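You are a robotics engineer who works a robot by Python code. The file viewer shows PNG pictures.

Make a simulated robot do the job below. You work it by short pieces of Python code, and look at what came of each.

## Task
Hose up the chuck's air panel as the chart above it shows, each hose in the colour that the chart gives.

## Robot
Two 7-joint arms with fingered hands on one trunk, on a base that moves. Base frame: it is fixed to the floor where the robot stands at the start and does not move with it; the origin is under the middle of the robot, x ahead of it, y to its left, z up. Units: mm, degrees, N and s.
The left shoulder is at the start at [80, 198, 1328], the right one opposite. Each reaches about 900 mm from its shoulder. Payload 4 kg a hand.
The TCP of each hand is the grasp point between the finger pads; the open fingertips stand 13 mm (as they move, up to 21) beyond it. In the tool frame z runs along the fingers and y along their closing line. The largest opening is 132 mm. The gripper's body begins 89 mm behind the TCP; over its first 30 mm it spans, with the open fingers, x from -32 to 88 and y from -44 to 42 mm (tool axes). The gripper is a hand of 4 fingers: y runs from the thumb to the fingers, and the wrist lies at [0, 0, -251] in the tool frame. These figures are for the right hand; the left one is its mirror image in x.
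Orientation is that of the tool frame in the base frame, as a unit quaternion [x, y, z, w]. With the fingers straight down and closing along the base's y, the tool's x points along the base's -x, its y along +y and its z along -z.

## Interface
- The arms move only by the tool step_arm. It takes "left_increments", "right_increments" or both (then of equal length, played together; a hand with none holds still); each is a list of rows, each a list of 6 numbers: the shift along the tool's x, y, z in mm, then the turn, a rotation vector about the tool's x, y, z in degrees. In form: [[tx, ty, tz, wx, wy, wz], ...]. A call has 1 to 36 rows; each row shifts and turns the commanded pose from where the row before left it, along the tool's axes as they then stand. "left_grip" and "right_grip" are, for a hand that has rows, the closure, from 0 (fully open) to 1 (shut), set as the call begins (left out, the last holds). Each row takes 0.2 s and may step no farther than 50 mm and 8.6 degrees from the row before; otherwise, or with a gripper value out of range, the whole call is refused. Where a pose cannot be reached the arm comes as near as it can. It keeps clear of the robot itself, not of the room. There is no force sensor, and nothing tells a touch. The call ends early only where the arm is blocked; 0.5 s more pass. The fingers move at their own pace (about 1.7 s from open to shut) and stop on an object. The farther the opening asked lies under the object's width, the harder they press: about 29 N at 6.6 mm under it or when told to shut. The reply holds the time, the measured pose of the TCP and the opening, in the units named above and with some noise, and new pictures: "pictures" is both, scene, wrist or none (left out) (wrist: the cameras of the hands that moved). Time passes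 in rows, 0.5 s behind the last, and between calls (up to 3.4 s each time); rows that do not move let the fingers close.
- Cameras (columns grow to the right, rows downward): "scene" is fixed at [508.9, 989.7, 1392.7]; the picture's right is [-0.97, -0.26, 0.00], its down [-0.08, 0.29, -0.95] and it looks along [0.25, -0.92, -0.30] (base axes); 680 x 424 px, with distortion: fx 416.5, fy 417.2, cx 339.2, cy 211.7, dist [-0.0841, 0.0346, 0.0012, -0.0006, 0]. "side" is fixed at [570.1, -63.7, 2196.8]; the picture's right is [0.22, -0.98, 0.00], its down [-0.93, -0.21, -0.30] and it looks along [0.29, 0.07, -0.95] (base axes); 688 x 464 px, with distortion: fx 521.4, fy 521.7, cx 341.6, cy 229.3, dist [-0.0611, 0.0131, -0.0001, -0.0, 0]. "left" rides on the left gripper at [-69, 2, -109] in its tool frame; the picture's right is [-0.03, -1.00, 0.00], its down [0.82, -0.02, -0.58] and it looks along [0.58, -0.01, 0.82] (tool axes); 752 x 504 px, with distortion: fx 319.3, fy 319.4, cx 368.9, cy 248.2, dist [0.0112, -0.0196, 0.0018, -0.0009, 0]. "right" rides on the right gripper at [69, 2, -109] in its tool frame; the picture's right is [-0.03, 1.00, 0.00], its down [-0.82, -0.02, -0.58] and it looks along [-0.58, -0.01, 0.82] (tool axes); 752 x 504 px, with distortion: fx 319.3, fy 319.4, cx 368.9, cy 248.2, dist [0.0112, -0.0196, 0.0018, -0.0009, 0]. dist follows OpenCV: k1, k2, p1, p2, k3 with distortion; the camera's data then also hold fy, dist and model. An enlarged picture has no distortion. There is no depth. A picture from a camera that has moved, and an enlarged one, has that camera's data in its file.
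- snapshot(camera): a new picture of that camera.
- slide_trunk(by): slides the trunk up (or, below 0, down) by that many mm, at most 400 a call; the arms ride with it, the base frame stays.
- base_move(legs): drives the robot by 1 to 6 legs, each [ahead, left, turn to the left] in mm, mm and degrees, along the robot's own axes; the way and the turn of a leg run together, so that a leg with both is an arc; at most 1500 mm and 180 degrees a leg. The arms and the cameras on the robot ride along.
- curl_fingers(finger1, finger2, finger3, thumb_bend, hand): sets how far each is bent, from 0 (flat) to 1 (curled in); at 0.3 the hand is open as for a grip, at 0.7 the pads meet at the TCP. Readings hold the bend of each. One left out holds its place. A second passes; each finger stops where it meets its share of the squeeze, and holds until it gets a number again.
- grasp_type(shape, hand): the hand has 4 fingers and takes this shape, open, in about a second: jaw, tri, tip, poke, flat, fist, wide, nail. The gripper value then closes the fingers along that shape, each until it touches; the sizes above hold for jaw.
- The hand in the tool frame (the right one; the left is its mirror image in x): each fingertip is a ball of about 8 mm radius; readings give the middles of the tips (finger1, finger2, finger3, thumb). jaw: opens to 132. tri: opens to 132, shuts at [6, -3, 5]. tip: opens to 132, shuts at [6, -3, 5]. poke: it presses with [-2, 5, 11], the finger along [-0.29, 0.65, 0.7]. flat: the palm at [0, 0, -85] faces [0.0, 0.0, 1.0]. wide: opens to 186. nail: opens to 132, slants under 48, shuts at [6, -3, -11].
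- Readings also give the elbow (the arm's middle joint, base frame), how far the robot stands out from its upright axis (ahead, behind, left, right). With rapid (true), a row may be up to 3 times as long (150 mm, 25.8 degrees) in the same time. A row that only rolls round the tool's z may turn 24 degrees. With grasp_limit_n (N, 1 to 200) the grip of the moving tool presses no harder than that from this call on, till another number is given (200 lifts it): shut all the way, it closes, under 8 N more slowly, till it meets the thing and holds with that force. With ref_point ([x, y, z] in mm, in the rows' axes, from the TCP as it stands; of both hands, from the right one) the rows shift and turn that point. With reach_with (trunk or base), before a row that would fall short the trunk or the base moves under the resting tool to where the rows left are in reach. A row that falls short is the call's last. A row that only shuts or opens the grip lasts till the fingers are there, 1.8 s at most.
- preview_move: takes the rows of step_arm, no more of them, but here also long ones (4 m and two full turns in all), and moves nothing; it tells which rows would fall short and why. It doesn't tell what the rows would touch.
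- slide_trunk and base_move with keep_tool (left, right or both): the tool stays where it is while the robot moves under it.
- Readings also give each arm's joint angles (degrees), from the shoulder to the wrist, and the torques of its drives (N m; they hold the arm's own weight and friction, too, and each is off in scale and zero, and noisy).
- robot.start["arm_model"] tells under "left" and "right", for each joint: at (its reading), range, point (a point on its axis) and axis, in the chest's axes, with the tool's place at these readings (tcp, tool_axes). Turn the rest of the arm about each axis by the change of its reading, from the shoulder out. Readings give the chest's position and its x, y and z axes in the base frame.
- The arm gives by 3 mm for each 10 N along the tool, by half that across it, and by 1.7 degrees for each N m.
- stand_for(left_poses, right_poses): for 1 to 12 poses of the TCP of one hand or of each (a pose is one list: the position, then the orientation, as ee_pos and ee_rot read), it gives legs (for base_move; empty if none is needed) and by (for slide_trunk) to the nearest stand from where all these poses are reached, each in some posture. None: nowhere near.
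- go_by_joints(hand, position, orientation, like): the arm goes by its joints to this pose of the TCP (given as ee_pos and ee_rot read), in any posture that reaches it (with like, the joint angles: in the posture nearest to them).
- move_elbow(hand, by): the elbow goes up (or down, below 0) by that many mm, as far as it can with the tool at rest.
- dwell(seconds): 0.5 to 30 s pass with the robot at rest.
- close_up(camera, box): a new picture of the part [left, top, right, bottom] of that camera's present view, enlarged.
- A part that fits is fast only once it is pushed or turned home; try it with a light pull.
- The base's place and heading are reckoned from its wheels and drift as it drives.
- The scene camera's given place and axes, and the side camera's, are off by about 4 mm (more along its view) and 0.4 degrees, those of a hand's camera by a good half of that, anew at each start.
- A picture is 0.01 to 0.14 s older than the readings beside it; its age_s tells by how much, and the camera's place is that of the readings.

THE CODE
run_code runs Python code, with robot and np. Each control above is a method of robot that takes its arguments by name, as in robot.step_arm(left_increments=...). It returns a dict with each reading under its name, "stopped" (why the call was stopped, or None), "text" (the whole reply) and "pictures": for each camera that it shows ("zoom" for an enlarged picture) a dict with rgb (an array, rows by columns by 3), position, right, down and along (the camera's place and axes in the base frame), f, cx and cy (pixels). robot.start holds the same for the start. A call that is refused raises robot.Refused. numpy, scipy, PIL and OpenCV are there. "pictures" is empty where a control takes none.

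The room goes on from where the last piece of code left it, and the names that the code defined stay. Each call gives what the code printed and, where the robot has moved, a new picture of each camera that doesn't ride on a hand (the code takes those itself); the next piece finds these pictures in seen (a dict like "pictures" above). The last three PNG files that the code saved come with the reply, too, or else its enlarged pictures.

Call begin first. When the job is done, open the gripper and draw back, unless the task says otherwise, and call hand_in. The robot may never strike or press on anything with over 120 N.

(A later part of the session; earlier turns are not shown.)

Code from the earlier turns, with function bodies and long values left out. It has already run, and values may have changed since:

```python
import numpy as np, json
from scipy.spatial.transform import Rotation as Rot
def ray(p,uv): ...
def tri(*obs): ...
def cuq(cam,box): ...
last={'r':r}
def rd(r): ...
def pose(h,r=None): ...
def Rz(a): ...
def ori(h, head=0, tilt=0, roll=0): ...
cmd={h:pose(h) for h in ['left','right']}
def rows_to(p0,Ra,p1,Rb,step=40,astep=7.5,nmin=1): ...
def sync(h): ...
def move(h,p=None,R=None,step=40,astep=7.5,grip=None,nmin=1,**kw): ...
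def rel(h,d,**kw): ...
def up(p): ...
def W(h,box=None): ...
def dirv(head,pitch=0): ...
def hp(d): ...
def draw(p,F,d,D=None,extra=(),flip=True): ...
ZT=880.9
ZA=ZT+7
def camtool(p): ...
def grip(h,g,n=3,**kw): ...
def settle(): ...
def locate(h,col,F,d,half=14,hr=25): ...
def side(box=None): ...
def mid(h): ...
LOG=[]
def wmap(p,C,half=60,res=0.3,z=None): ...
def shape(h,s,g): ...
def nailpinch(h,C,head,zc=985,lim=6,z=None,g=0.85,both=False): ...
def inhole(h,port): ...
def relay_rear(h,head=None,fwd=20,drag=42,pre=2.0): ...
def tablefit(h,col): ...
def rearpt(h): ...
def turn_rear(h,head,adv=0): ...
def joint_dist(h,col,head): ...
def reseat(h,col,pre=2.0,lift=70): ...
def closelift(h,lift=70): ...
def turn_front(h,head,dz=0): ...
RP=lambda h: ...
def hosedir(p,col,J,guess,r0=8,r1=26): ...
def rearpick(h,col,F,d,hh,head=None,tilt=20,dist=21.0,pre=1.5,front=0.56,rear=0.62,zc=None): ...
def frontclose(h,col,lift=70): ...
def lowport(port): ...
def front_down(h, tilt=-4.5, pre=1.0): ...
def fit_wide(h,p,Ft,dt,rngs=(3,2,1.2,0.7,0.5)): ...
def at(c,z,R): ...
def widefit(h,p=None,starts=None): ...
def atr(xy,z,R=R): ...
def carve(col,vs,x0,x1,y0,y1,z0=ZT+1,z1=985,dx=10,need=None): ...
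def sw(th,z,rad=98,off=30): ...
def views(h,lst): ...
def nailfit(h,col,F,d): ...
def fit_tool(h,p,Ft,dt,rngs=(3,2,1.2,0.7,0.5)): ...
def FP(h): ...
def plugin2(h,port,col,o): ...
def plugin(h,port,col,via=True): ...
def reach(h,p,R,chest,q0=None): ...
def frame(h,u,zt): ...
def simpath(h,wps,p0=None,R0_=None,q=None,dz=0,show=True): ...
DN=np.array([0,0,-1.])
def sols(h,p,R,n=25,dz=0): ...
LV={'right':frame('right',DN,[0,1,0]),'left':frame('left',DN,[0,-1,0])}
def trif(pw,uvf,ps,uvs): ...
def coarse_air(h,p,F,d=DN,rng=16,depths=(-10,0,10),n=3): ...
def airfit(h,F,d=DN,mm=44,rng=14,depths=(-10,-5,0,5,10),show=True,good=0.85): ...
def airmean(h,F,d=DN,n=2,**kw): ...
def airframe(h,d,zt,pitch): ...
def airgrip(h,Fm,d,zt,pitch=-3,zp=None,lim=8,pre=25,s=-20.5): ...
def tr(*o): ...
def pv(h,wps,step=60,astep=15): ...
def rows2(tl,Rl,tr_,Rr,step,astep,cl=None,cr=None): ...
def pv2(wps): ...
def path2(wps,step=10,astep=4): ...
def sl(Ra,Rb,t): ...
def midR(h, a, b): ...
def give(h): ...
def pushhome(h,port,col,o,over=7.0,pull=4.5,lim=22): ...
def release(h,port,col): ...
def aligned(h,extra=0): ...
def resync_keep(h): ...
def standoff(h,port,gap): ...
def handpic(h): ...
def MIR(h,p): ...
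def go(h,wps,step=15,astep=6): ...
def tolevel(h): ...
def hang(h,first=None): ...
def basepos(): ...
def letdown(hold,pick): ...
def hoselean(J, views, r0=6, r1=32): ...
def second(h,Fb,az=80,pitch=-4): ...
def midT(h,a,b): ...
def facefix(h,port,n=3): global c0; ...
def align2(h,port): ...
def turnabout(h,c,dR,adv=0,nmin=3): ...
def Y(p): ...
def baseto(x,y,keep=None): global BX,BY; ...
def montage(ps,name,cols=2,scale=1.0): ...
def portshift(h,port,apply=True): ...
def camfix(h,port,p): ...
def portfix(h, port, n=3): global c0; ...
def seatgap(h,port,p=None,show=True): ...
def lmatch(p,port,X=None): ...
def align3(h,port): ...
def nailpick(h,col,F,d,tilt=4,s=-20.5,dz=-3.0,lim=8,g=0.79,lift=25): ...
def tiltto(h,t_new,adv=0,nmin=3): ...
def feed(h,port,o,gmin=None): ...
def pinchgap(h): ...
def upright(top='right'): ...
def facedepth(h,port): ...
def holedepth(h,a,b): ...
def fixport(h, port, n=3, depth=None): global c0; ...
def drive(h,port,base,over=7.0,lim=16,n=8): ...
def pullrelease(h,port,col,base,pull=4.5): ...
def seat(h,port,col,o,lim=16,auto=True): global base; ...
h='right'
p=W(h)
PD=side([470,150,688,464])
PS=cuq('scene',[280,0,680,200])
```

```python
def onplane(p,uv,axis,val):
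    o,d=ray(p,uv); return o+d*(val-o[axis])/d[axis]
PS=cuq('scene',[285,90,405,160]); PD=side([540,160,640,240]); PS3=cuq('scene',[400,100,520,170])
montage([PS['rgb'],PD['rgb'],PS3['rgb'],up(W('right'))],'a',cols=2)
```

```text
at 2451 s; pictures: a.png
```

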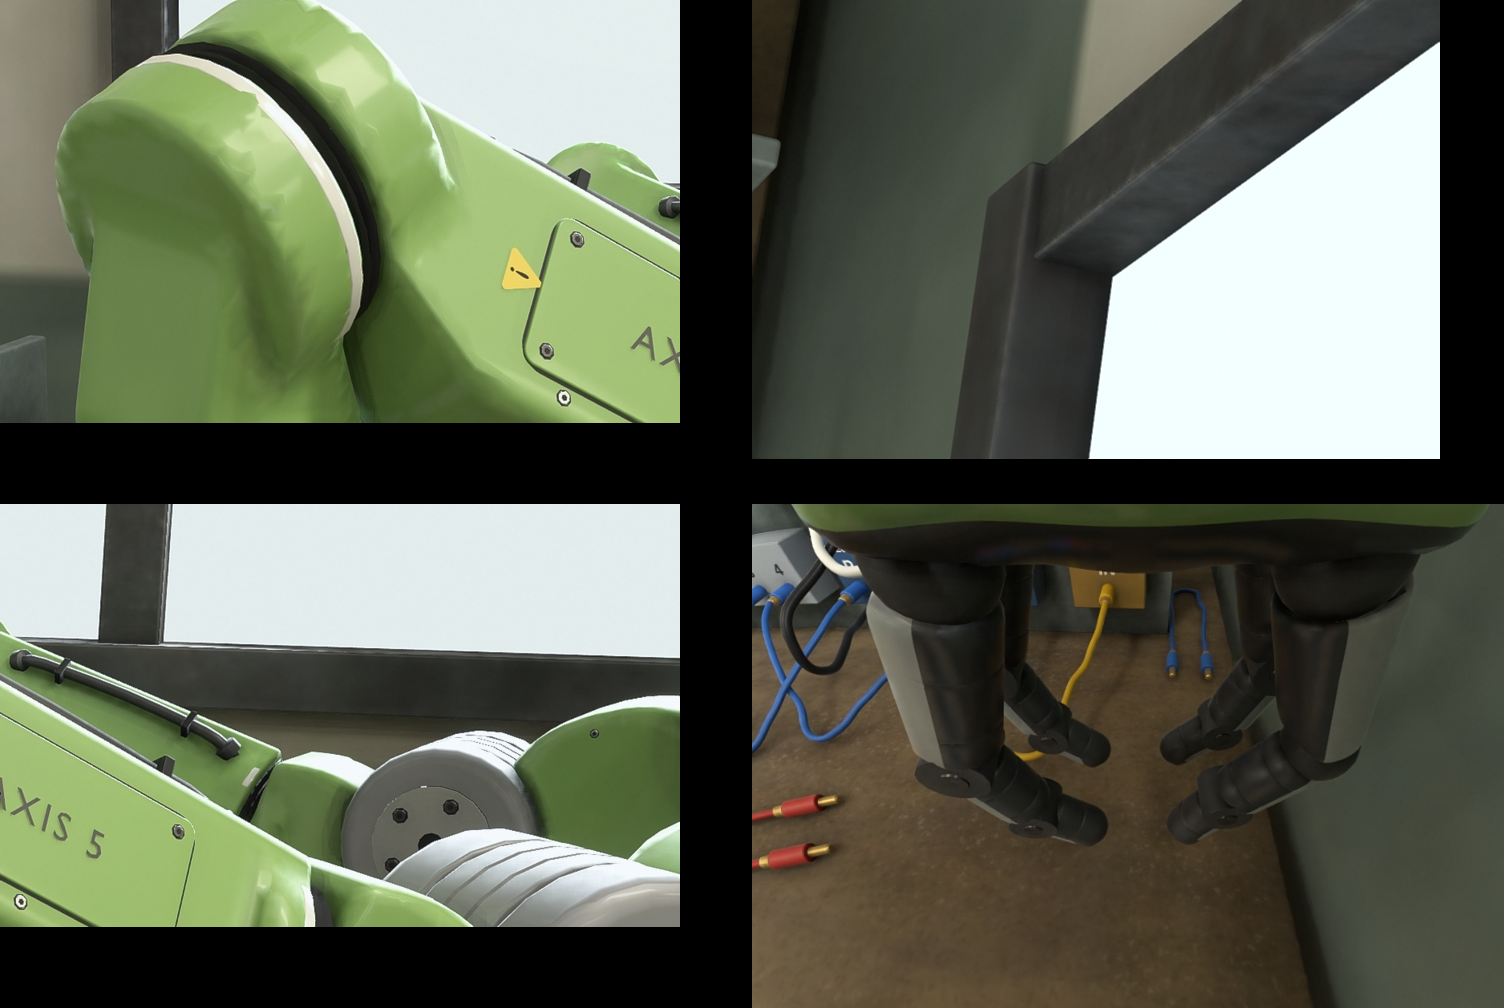

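```python
for Yv in (-420,-430,-440,-450,-470,-480,-490):
    print(Yv,'top',onplane(PD,(280,164),1,Yv).round(),onplane(PS3,(300,144),1,Yv).round(),'bot',onplane(PD,(238,203),1,Yv).round(),onplane(PS3,(300,208),1,Yv).round(),'glass',onplane(PD,(361,276),1,Yv).round())
```

```text
-420 top [1002. -420. 1308.] [ 504. -420. 1272.] bot [1000. -420. 1276.] [ 501. -420. 1236.] glass [ 938. -420. 1375.]
-430 top [1014. -430. 1283.] [ 504. -430. 1272.] bot [1013. -430. 1250.] [ 501. -430. 1234.] glass [ 949. -430. 1351.]
-440 top [1027. -440. 1258.] [ 504. -440. 1271.] bot [1025. -440. 1224.] [ 501. -440. 1233.] glass [ 959. -440. 1328.]
-450 top [1039. -450. 1233.] [ 504. -450. 1270.] bot [1037. -450. 1198.] [ 501. -450. 1232.] glass [ 970. -450. 1305.]
-470 top [1064. -470. 1183.] [ 504. -470. 1268.] bot [1062. -470. 1146.] [ 501. -470. 1230.] glass [ 991. -470. 1258.]
-480 top [1076. -480. 1157.] [ 504. -480. 1267.] bot [1075. -480. 1120.] [ 501. -480. 1229.] glass [1002. -480. 1235.]
-490 top [1089. -490. 1132.] [ 504. -490. 1266.] bot [1087. -490. 1094.] [ 501. -490. 1228.] glass [1012. -490. 1212.]
at 2451 s; pictures: none, as the robot has not moved
```

```python
def play(h,rows,grip=None,**kw):
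    for i in range(0,len(rows),36):
        a={h+'_increments':rows[i:i+36]}
        if grip is not None and i==0: a[h+'_grip']=float(grip)
        r=rd(robot.step_arm(**a,**kw)); LOG.append(r['text'])
        extra=[l for l in r['text'].split('\n') if l and not l.startswith(('time_s','left_','right_','trunk travel','robot x','stands out','chest ')) and 'joints allow' not in l]
        if extra: print('NOTE',extra)
        if r['stopped'] or any('short' in l for l in extra):
            sync(h); raise RuntimeError('move ended early: %s'%r['stopped'])
    p,R=pose(h); c,Rc=cmd[h]
    if np.linalg.norm(p-c)>11 or np.degrees(Rot.from_matrix(R@Rc.T).magnitude())>4 or abs(r[h+'_joint torques'][0])>14:
        print('CONTACT?',p,c,r[h+'_joint torques']); p_=p.copy(); rd(robot.step_arm(**{h+'_increments':rows_to(c,Rc,p_,R,20,5)})); cmd[h]=(p_,R); raise RuntimeError('pose not reached; eased off')
    return r
def outright(): return basepos()[1]-last['r']['stands out'][3]
h='right'; go(h,[([718,-355,950],ori(h,0,2))]); print(outright())
baseto(345,0); print(outright(),cmd[h][0])
go(h,[([885,-358,915],ori(h,0,2))],step=10); print(outright(),last['r']['right_elbow'])
go(h,[([895,-378,912],ori(h,0,2))],step=5); settle(); print(outright(),last['r']['right_joint torques'])
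p=W(h); montage([wmap(p,[970,-390],80,0.32,z=ZA),up(p)],'a',cols=2)
```

```text
-416.1
base [341.5   0.2   0.1] None
-415.8 [ 856.1 -355.2  949.3]
-418.8 [585.8, -255.9, 1186.6]
-437.8 [0.63, 14.74, 12.41, 6.71, -0.02, -0.05, -0.01]
at 2459 s; pictures: scene, side, a.png
```

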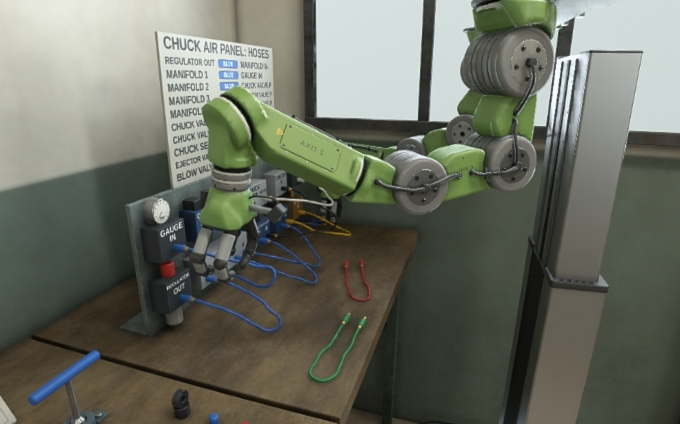

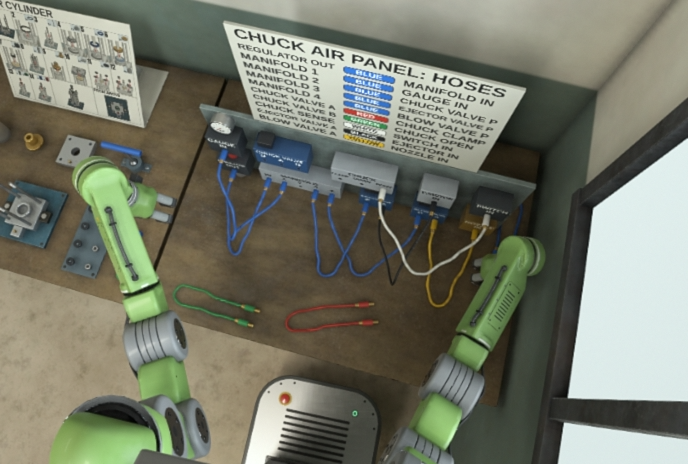

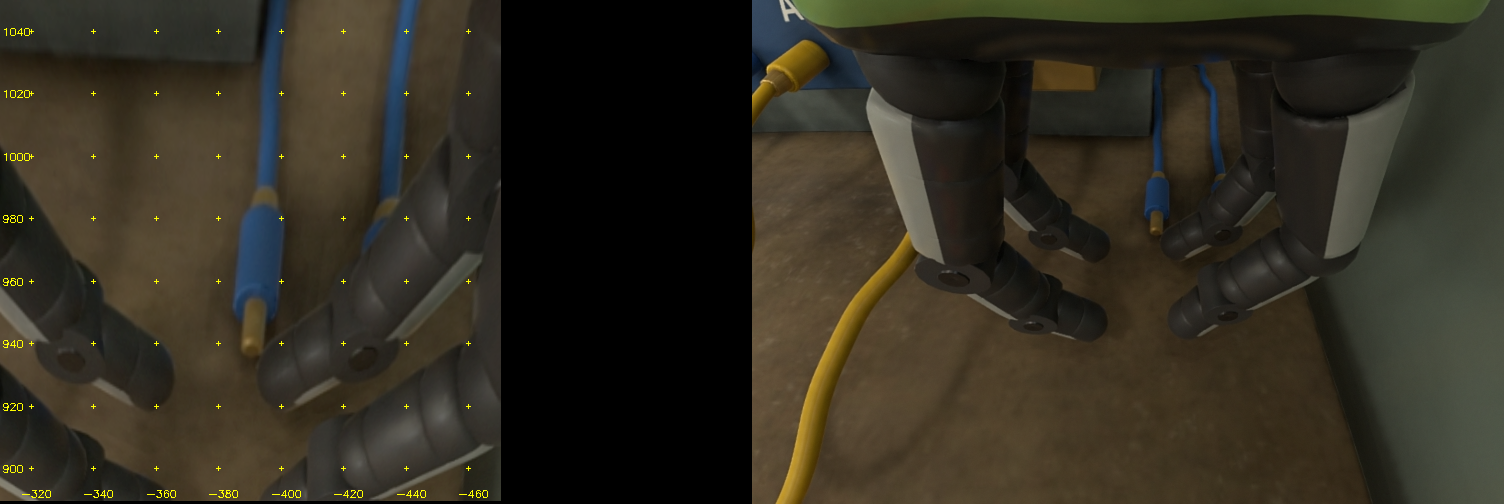

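```python
R=ori(h,0,0)
go(h,[([900,-392,908],R),([951,-393.5,908],R)],step=6); settle(); print(outright(),last['r']['right_joint torques'][:2]); tt,_=camtool(W(h)); e=cmd[h][0]-0.5*(tt+pose(h)[0]); print(e); ims=[mid(h)]
move(h,np.array([951,-393.5,ZT+12.5])+e,step=4); grip(h,1.0,6,grasp_limit_n=8); print(pinchgap(h)); ims.append(mid(h))
if pinchgap(h)>22:
    go(h,[([945,-393,ZT+17],R),([880,-390,ZT+19],R),([800,-375,ZT+19],R)],step=6); settle(); print(pinchgap(h),outright()); ims.append(up(W(h)))
montage(ims,'a',cols=3)
```

```text
-454.8 [0.64, 19.06]
[-1.04  1.58  0.71]
24.1
24.1 -430.8
at 2471 s; pictures: scene, side, a.png
```

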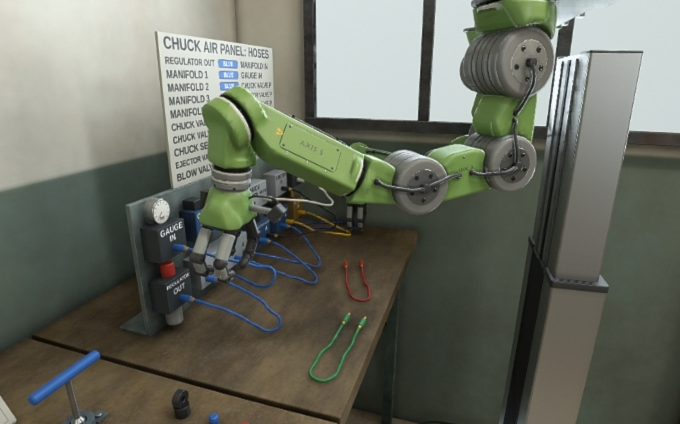

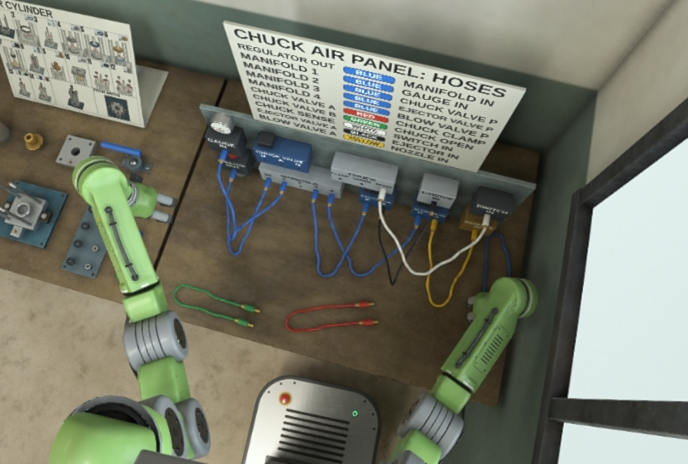

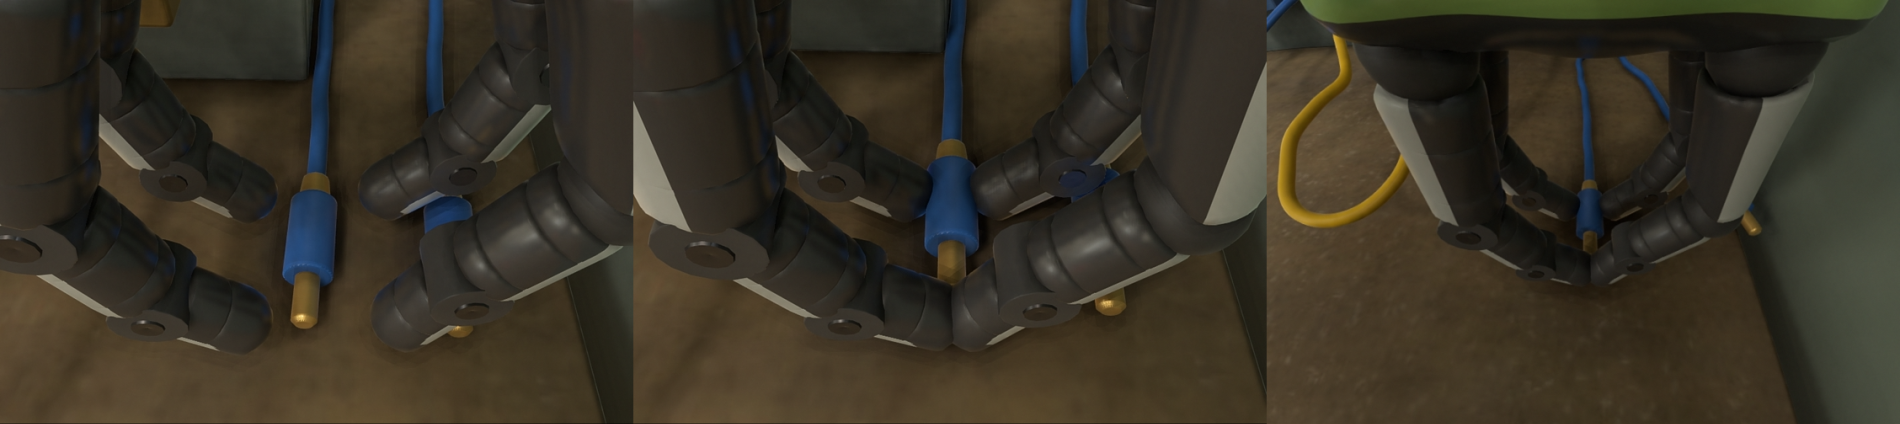

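```python
p=W(h); PD=side([440,210,560,350]); montage([up(p),PD['rgb'],wmap(p,[850,-420],100,0.4,z=ZA)],'a',cols=3)
```

```text
at 2471 s; pictures: a.png
```

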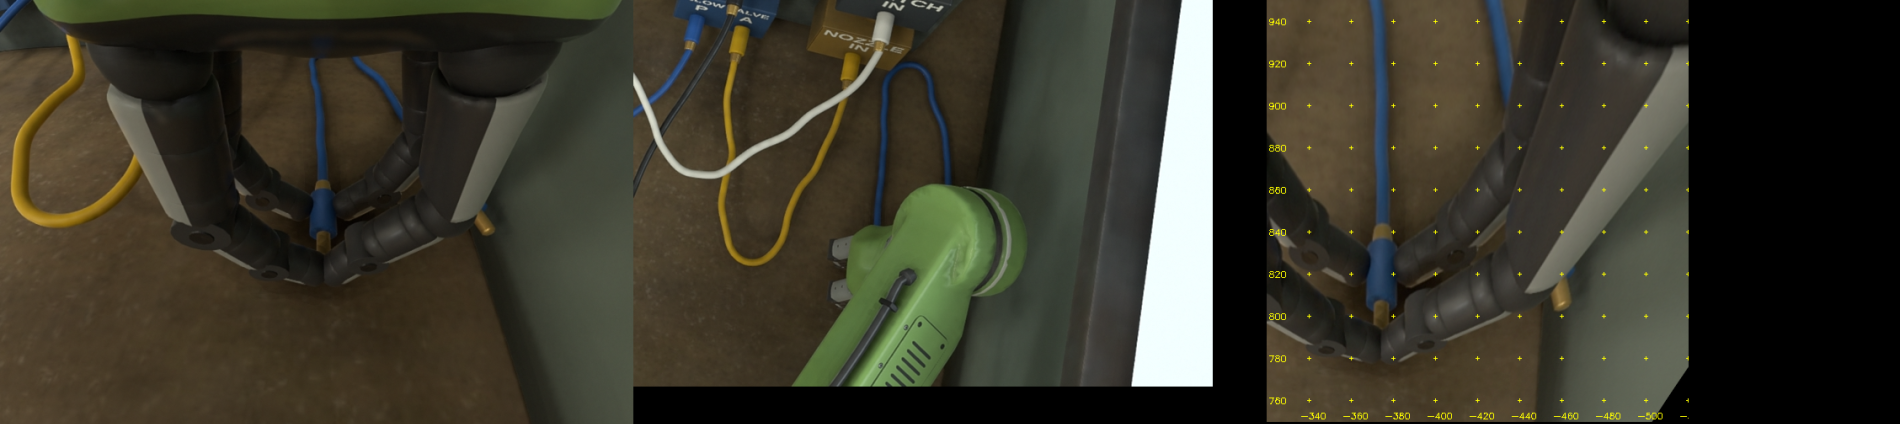

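```python
c=np.array([1030,-385,0.]); p0,R0h=cmd[h]
wps=[(c*[1,1,0]+Rz(-a)@(p0-c*[1,1,0]),Rz(-a)@R0h) for a in (7,14,21)]; print([w[0].round() for w in wps])
go(h,wps,step=5,astep=2); settle(); print(pinchgap(h))
p=W(h); PD=side([430,210,560,360]); montage([up(p),PD['rgb']],'a',cols=2)
```

```text
[array([ 803., -347.,  900.]), array([ 809., -320.,  900.]), array([ 819., -293.,  900.])]
24.1
at 2476 s; pictures: scene, side, a.png
```

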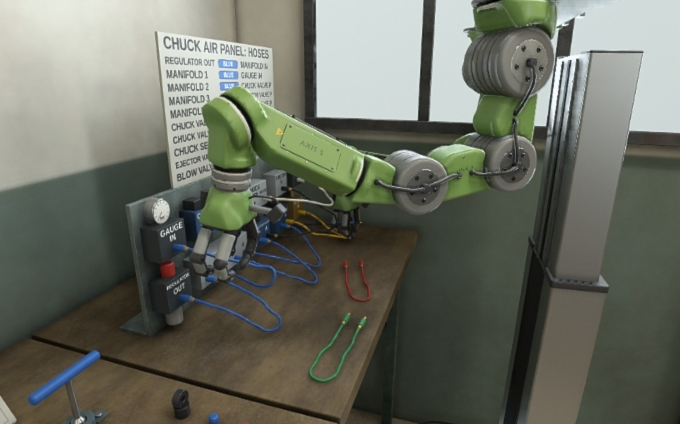

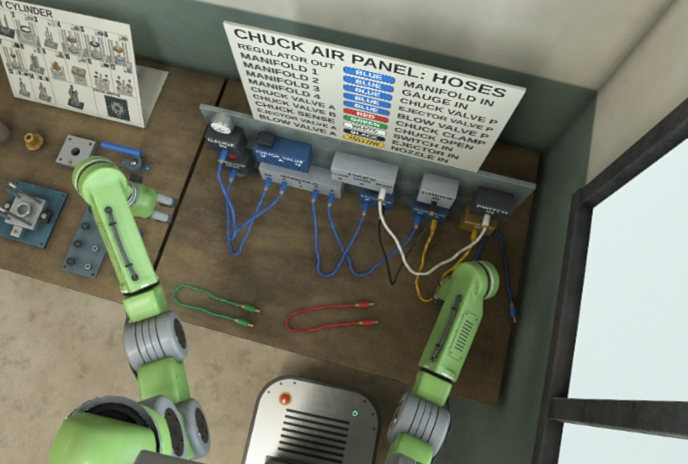

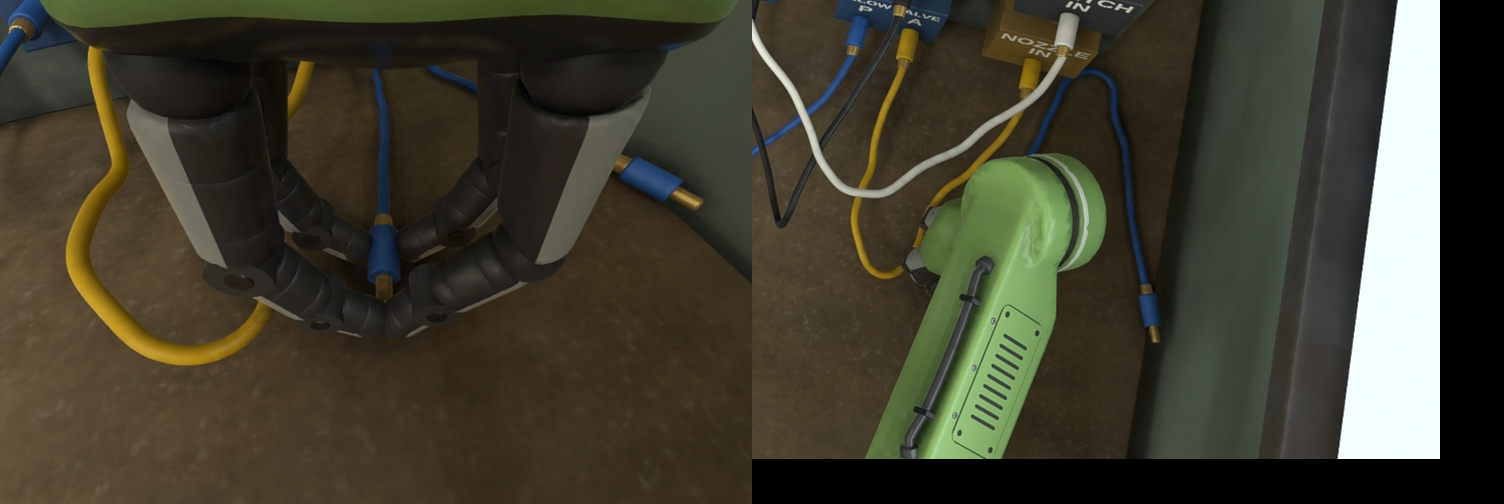

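```python
go(h,[(wps[1][0]+[0,0,-4],wps[1][1])],step=5,astep=2); grip(h,0.83,4,grasp_limit_n=200)
R=ori(h,0,0); go(h,[(cmd[h][0]+[0,0,16],None),([830,-365,912],R),([893,-375,912],R)],step=8,astep=3); settle()
r=rd(robot.curl_fingers(finger1=0.69,finger2=0.69,finger3=0.45,thumb_bend=0.45,hand=h)); print(r['right_fingertips'],r['right_bend'],outright())
p=W(h); PD=side([430,210,560,360]); montage([up(p),PD['rgb'],wmap(p,[900,-400],100,0.4)],'a',cols=3)
```

```text
[[18.0, 8.7, 5.4], [-17.7, 9.3, 5.8], [-18.5, -47.8, 4.8], [18.8, -49.0, 6.1]] [0.69, 0.69, 0.46, 0.46] -446.8
at 2484 s; pictures: scene, side, a.png
```

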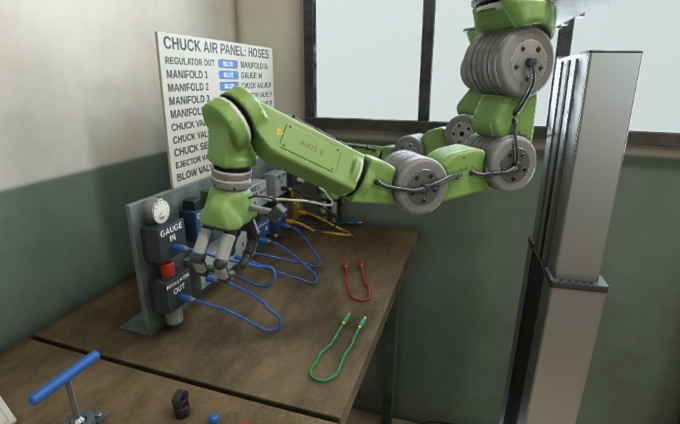

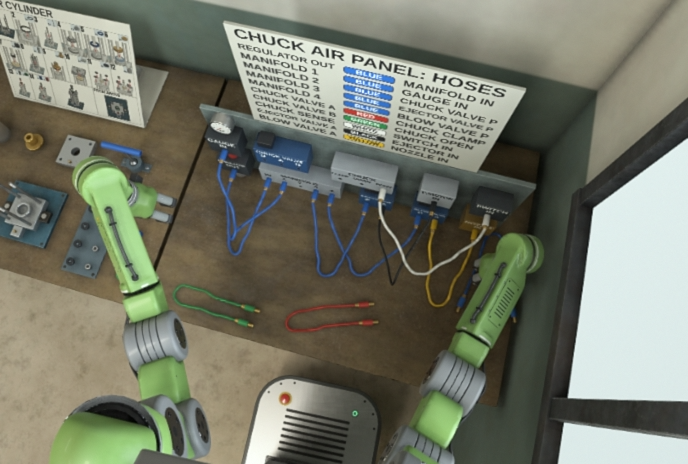

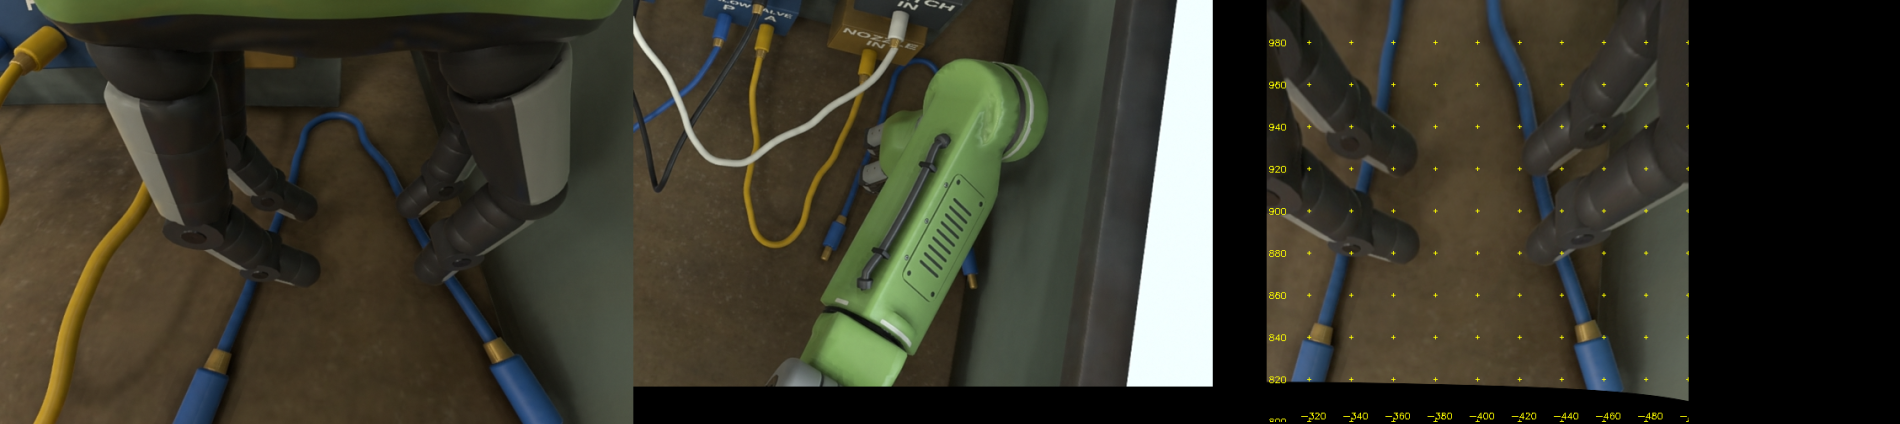

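```python
r=rd(robot.curl_fingers(finger3=0.3,thumb_bend=0.3,hand=h)); print(r['right_fingertips'],outright())
move(h,[895,-380,905],step=4); settle(); tt,_=camtool(W(h)); e=cmd[h][0]-0.5*(tt+pose(h)[0])
move(h,[895,-380,ZT+13.0+e[2]],step=4); ims=[up(W(h))]; print(outright(),last['r']['right_joint torques'][:2])
for b_ in (0.4,0.5,0.58,0.66):
    r=rd(robot.curl_fingers(finger3=b_,thumb_bend=b_,hand=h)); print(r['right_fingertips'][2:])
ims.append(up(W(h))); PD=side([430,210,560,360]); montage(ims+[PD['rgb']],'a',cols=3)
```

```text
[[18.0, 8.7, 5.4], [-17.7, 9.3, 5.8], [-17.9, -68.1, 6.5], [18.3, -75.6, 4.7]] -459.8
-465.8 [1.45, 15.36]
[[-17.8, -60.5, 4.1], [18.3, -58.3, 5.1]]
[[-17.5, -37.8, 5.0], [17.7, -41.6, 5.5]]
[[-17.8, -28.6, 4.7], [18.5, -29.4, 5.1]]
[[-17.9, -9.2, 3.6], [17.7, -14.9, 5.1]]
at 2493 s; pictures: scene, side, a.png
```

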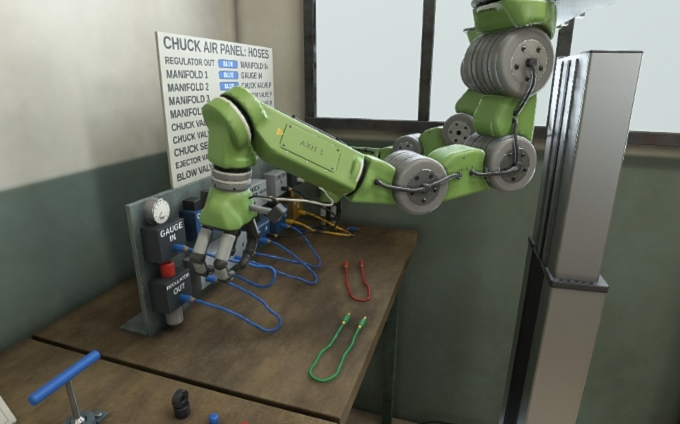

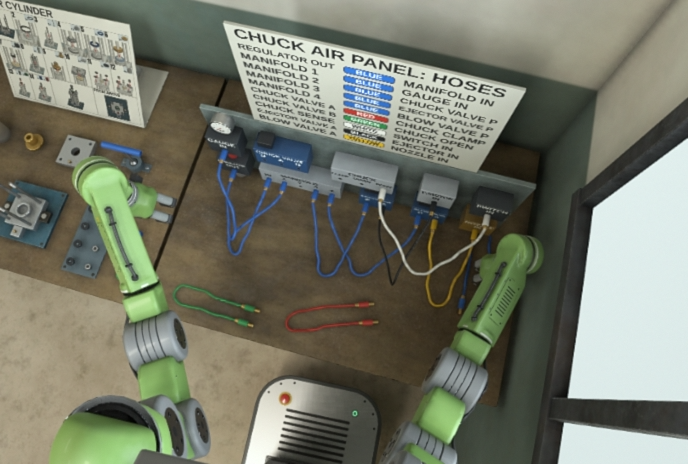

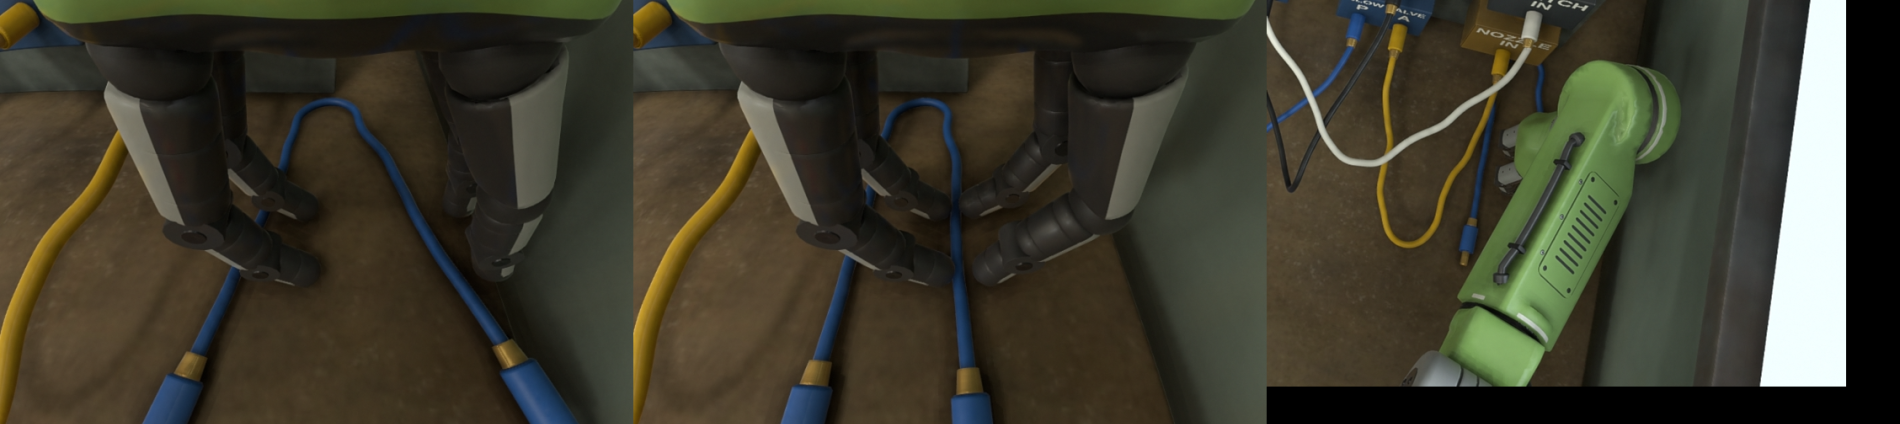

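```python
grip(h,0.83,3,grasp_limit_n=200); go(h,[([890,-380,912],R),([812,-380,912],R)],step=10); settle()
p=W(h); p2,F,d,inl=locate(h,'blue',np.array([812,-385,ZA]),dirv(180),half=20,hr=25); print(F,hp(d),inl)
if inl<0.6: montage([up(p),draw(p2,F,d)],'a'); raise RuntimeError('fit')
hd=hp(-d)[0]; R=ori(h,hd,0); t=F-17*d-R@FP(h); t[2]=ZT+12.5; tt,_=camtool(p2); e=cmd[h][0]-0.5*(tt+pose(h)[0])
go(h,[(np.r_[(t+e)[:2],910],R),(t+e,R,4)]); grip(h,1.0,6,grasp_limit_n=8); print(pinchgap(h))
if pinchgap(h)<22: raise RuntimeError('missed')
go(h,[(t+[-5,0,6],R),([785,-378,ZT+19],ori(h,0,0))],step=5)
baseto(250,0); print(cmd[h][0],pinchgap(h))
p=W(h); PD=side([400,240,560,420]); montage([up(p),PD['rgb']],'a',cols=2)
```

```text
[ 804.14 -386.39  888.2 ] (np.float64(-175.1340060894661), np.float64(-0.9545097871885115)) 0.92
24.3
base [248.   -1.2   0.1] None
[ 694.4 -378.1  897.7] 24.3
at 2505 s; pictures: scene, side, a.png
```

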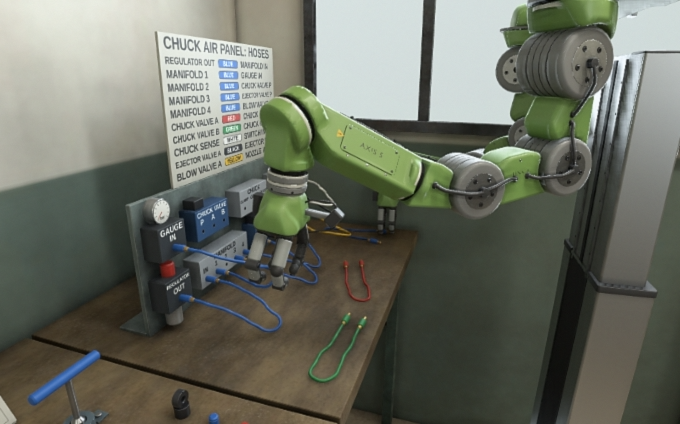

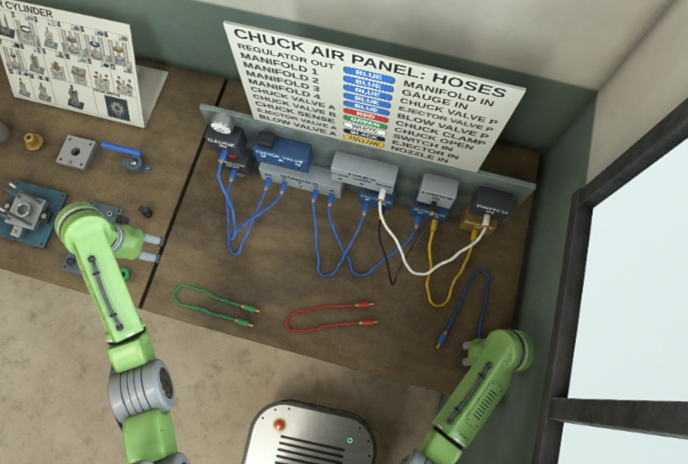

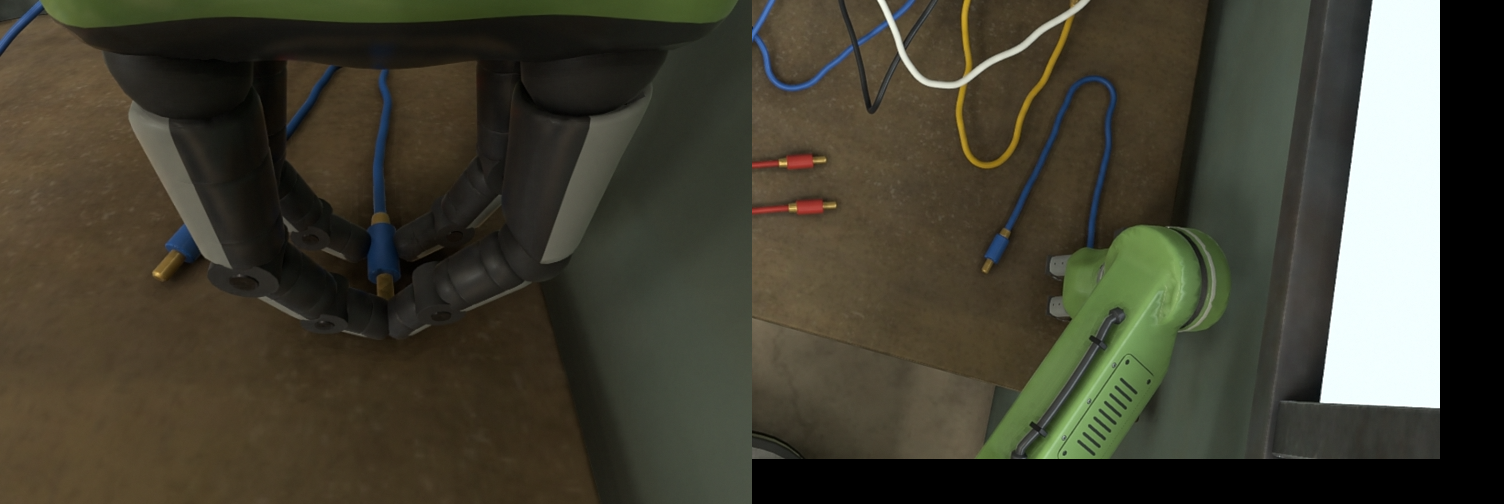

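```python
baseto(215,0); print(cmd[h][0])
go(h,[([655,-330,ZT+19],ori(h,-15,0)),([652,-265,ZT+19],ori(h,-35,0)),([655,-205,ZT+17],ori(h,-50,0))],step=7,astep=3); settle(); print(pinchgap(h))
rel(h,[0,0,-4],step=4); grip(h,0.8,4,grasp_limit_n=200); go(h,[(cmd[h][0]+[0,0,30],None),([700,-250,985],ori(h,10,0))],step=12)
p=W(h); PD=side([370,240,550,420]); montage([up(p),PD['rgb'],wmap(p,[790,-300],110,0.44)],'a',cols=3)
```

```text
base [216.    4.2  -0.2] None
[ 660.1 -377.2  896.5]
24.3
at 2519 s; pictures: scene, side, a.png
```

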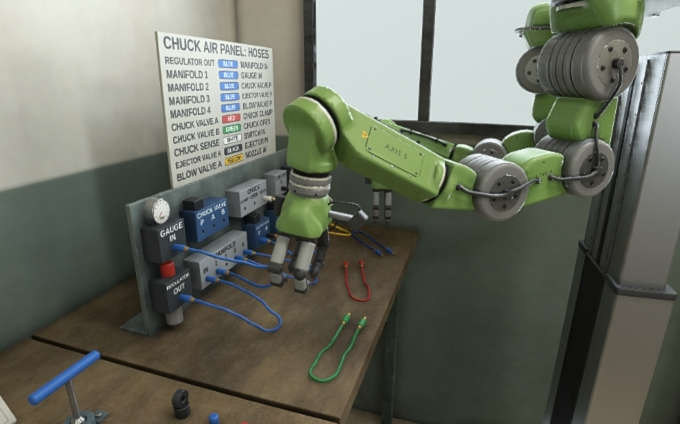

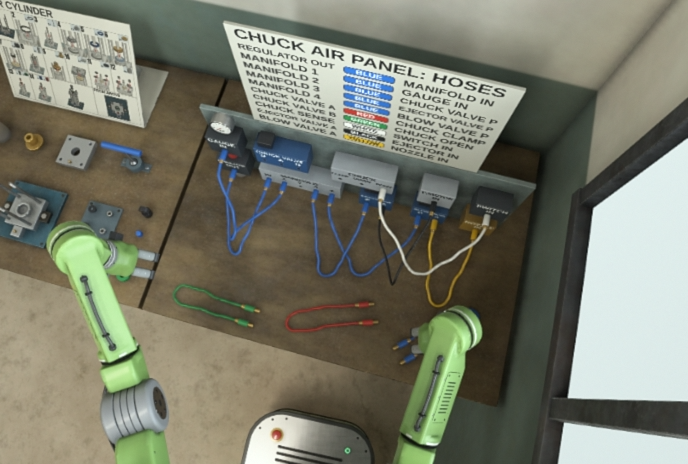

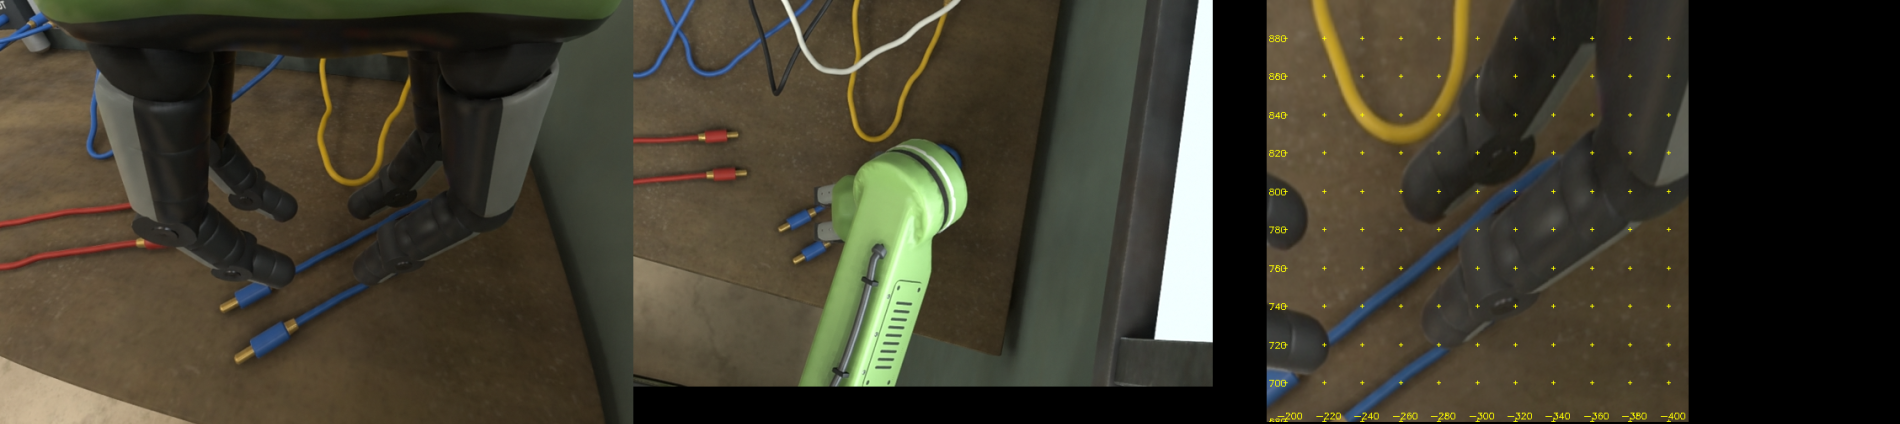

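```python
go(h,[([770,-335,935],ori(h,38,0))],step=12); shape(h,'nail',0.62); settle(); print(outright())
p=W(h); montage([up(p),wmap(p,[810,-350],70,0.28)],'a',cols=2)
```

```text
-407.9
at 2526 s; pictures: scene, side, a.png
```

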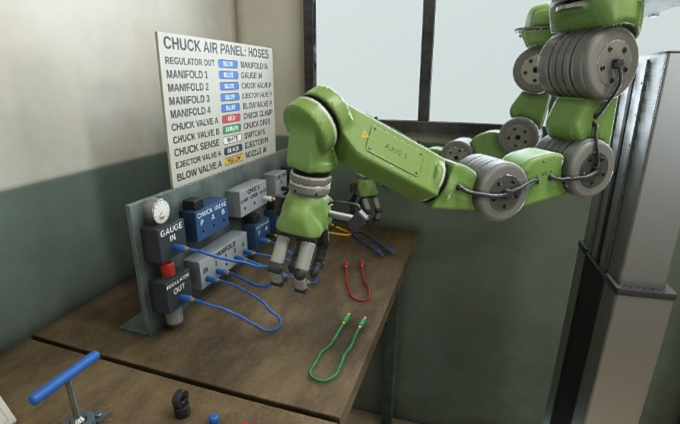

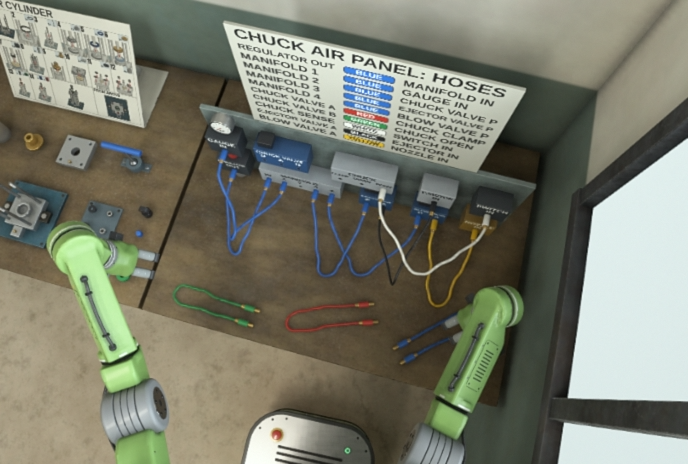

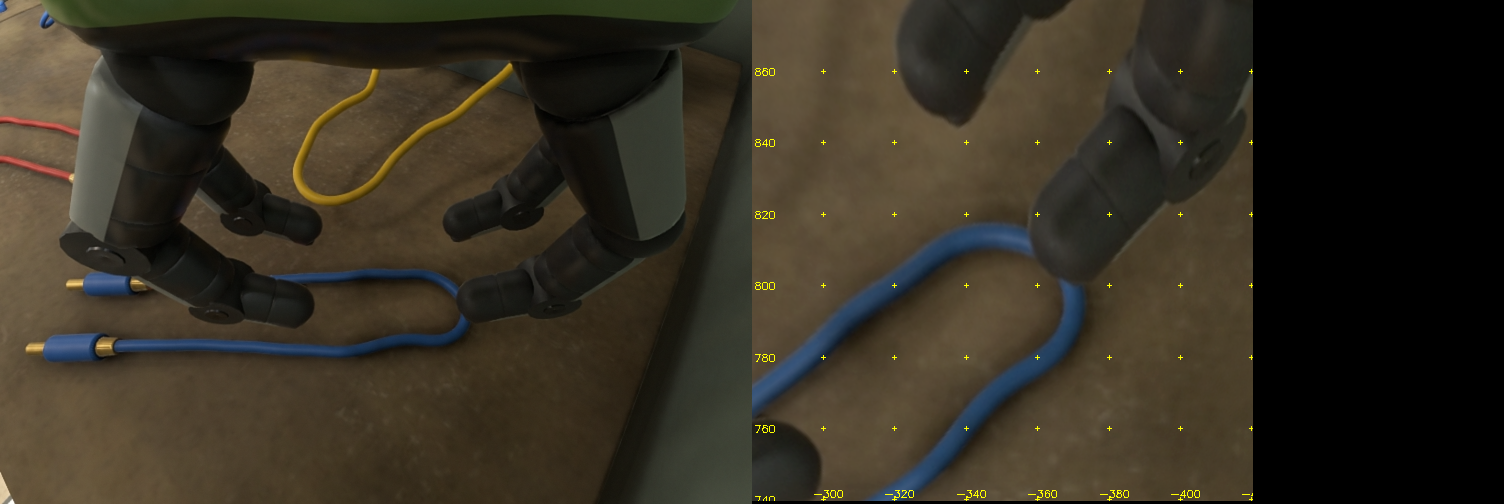

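```python
tolevel('left')
go(h,[([775,-345,910],ori(h,38,0))],step=8)
ims=nailpinch(h,[803.5,-367],38,zc=905,lim=8,g=0.86); print(outright())
if pinchgap(h)>13:
    go(h,[([765,-325,912],ori(h,40,0)),([745,-280,970],ori(h,48,3)),([735,-240,1045],ori(h,58,12)),([728,-190,1120],ori(h,72,30)),(MIR(h,[850,150,1180]),ori(h,85,46)),(MIR(h,[850,110,1215]),ori(h,90,52))],step=10,astep=5)
    rd(robot.dwell(seconds=15)); print(pinchgap(h),outright())
PD=side([300,250,420,340]); PW=W('left')
montage([PD['rgb'],PW['rgb']],'a',cols=2)
```

```text
pinch gaps front 17.9 rear 11.3
-438.9
17.9 -366.9
at 2572 s; pictures: scene, side, a.png
```

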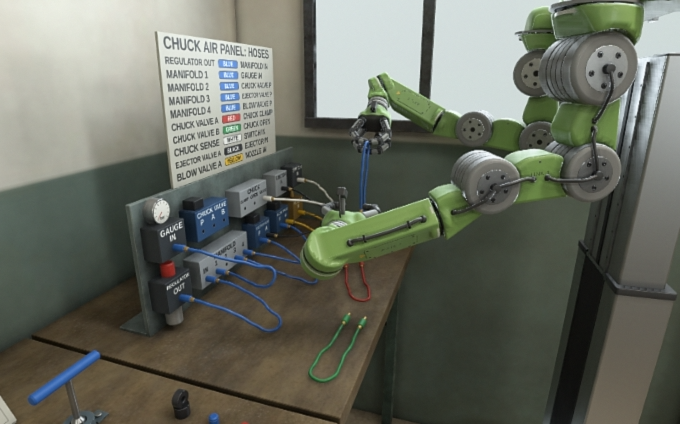

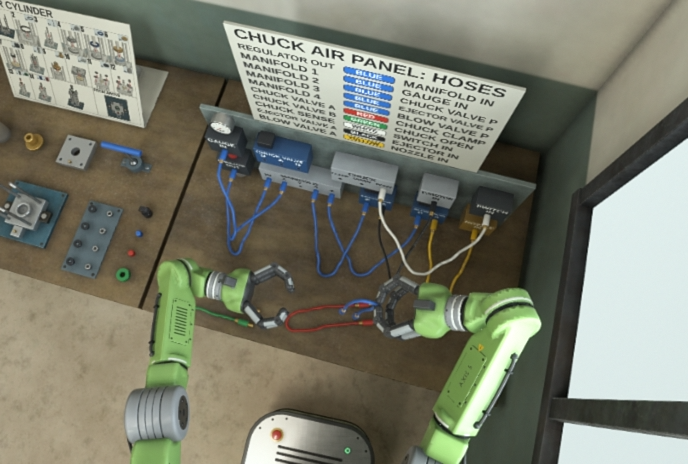

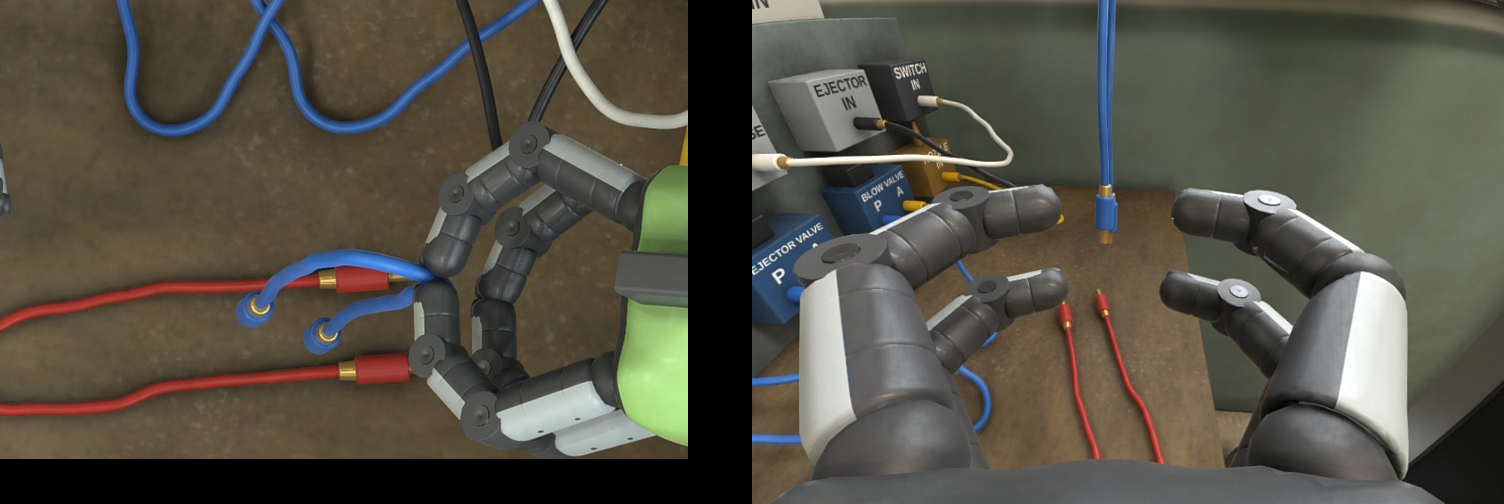

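```python
F,err=tri((PW,(352,229)),(PD,(251,314))); print(F,err)
h='left'; go(h,[(F+np.array([0,65,38.5]),LV[h])]); settle()
Fm,d,e,p=airmean(h,F,DN,rng=10,depths=(-12,-6,0,6)); im0=draw(p,Fm,d,flip=False)
if np.linalg.norm(Fm-F)>16: montage([im0],'a'); raise RuntimeError('check')
im=airgrip('left',Fm,d,[0,-1,0],pitch=-8,zp=-10.0); montage([im,mid('left')],'a',cols=2)
```

```text
[ 724.43  -28.06 1037.47] [0.7 0.7]
 air [ 721.17  -24.8  1041.22] [ 0.02 -0.02 -1.  ] in tool [36.77  0.3  64.53] inl 0.69
 air [ 725.43  -33.97 1034.87] [ 0.03  0.13 -0.99] in tool [43.1   4.63 73.74] inl 1.0
 air [ 724.24  -32.58 1036.15] [ 0.03  0.14 -0.99] in tool [39.28 -0.07 18.14] inl 0.94
 air [ 726.1   -33.31 1035.35] [ 0.03  0.14 -0.99] in tool [39.82  1.69 19.03] inl 0.97
 air [ 722.94  -32.14 1035.27] [ 0.02  0.14 -0.99] in tool [38.2   0.15 -6.47] inl 1.0
 air [ 728.43  -34.57 1034.37] [ 0.05  0.13 -0.99] in tool [38.54  5.62 -3.83] inl 0.97
 in tool [39.07  4.   -9.26] yaw,pitch [ 4.6  -4.13] inl 0.83
 tips [  7.2 -10.   13.6 -10.3 -11.3 -11.3 -10.2 -10. ]
at 2587 s; pictures: scene, side, a.png
```

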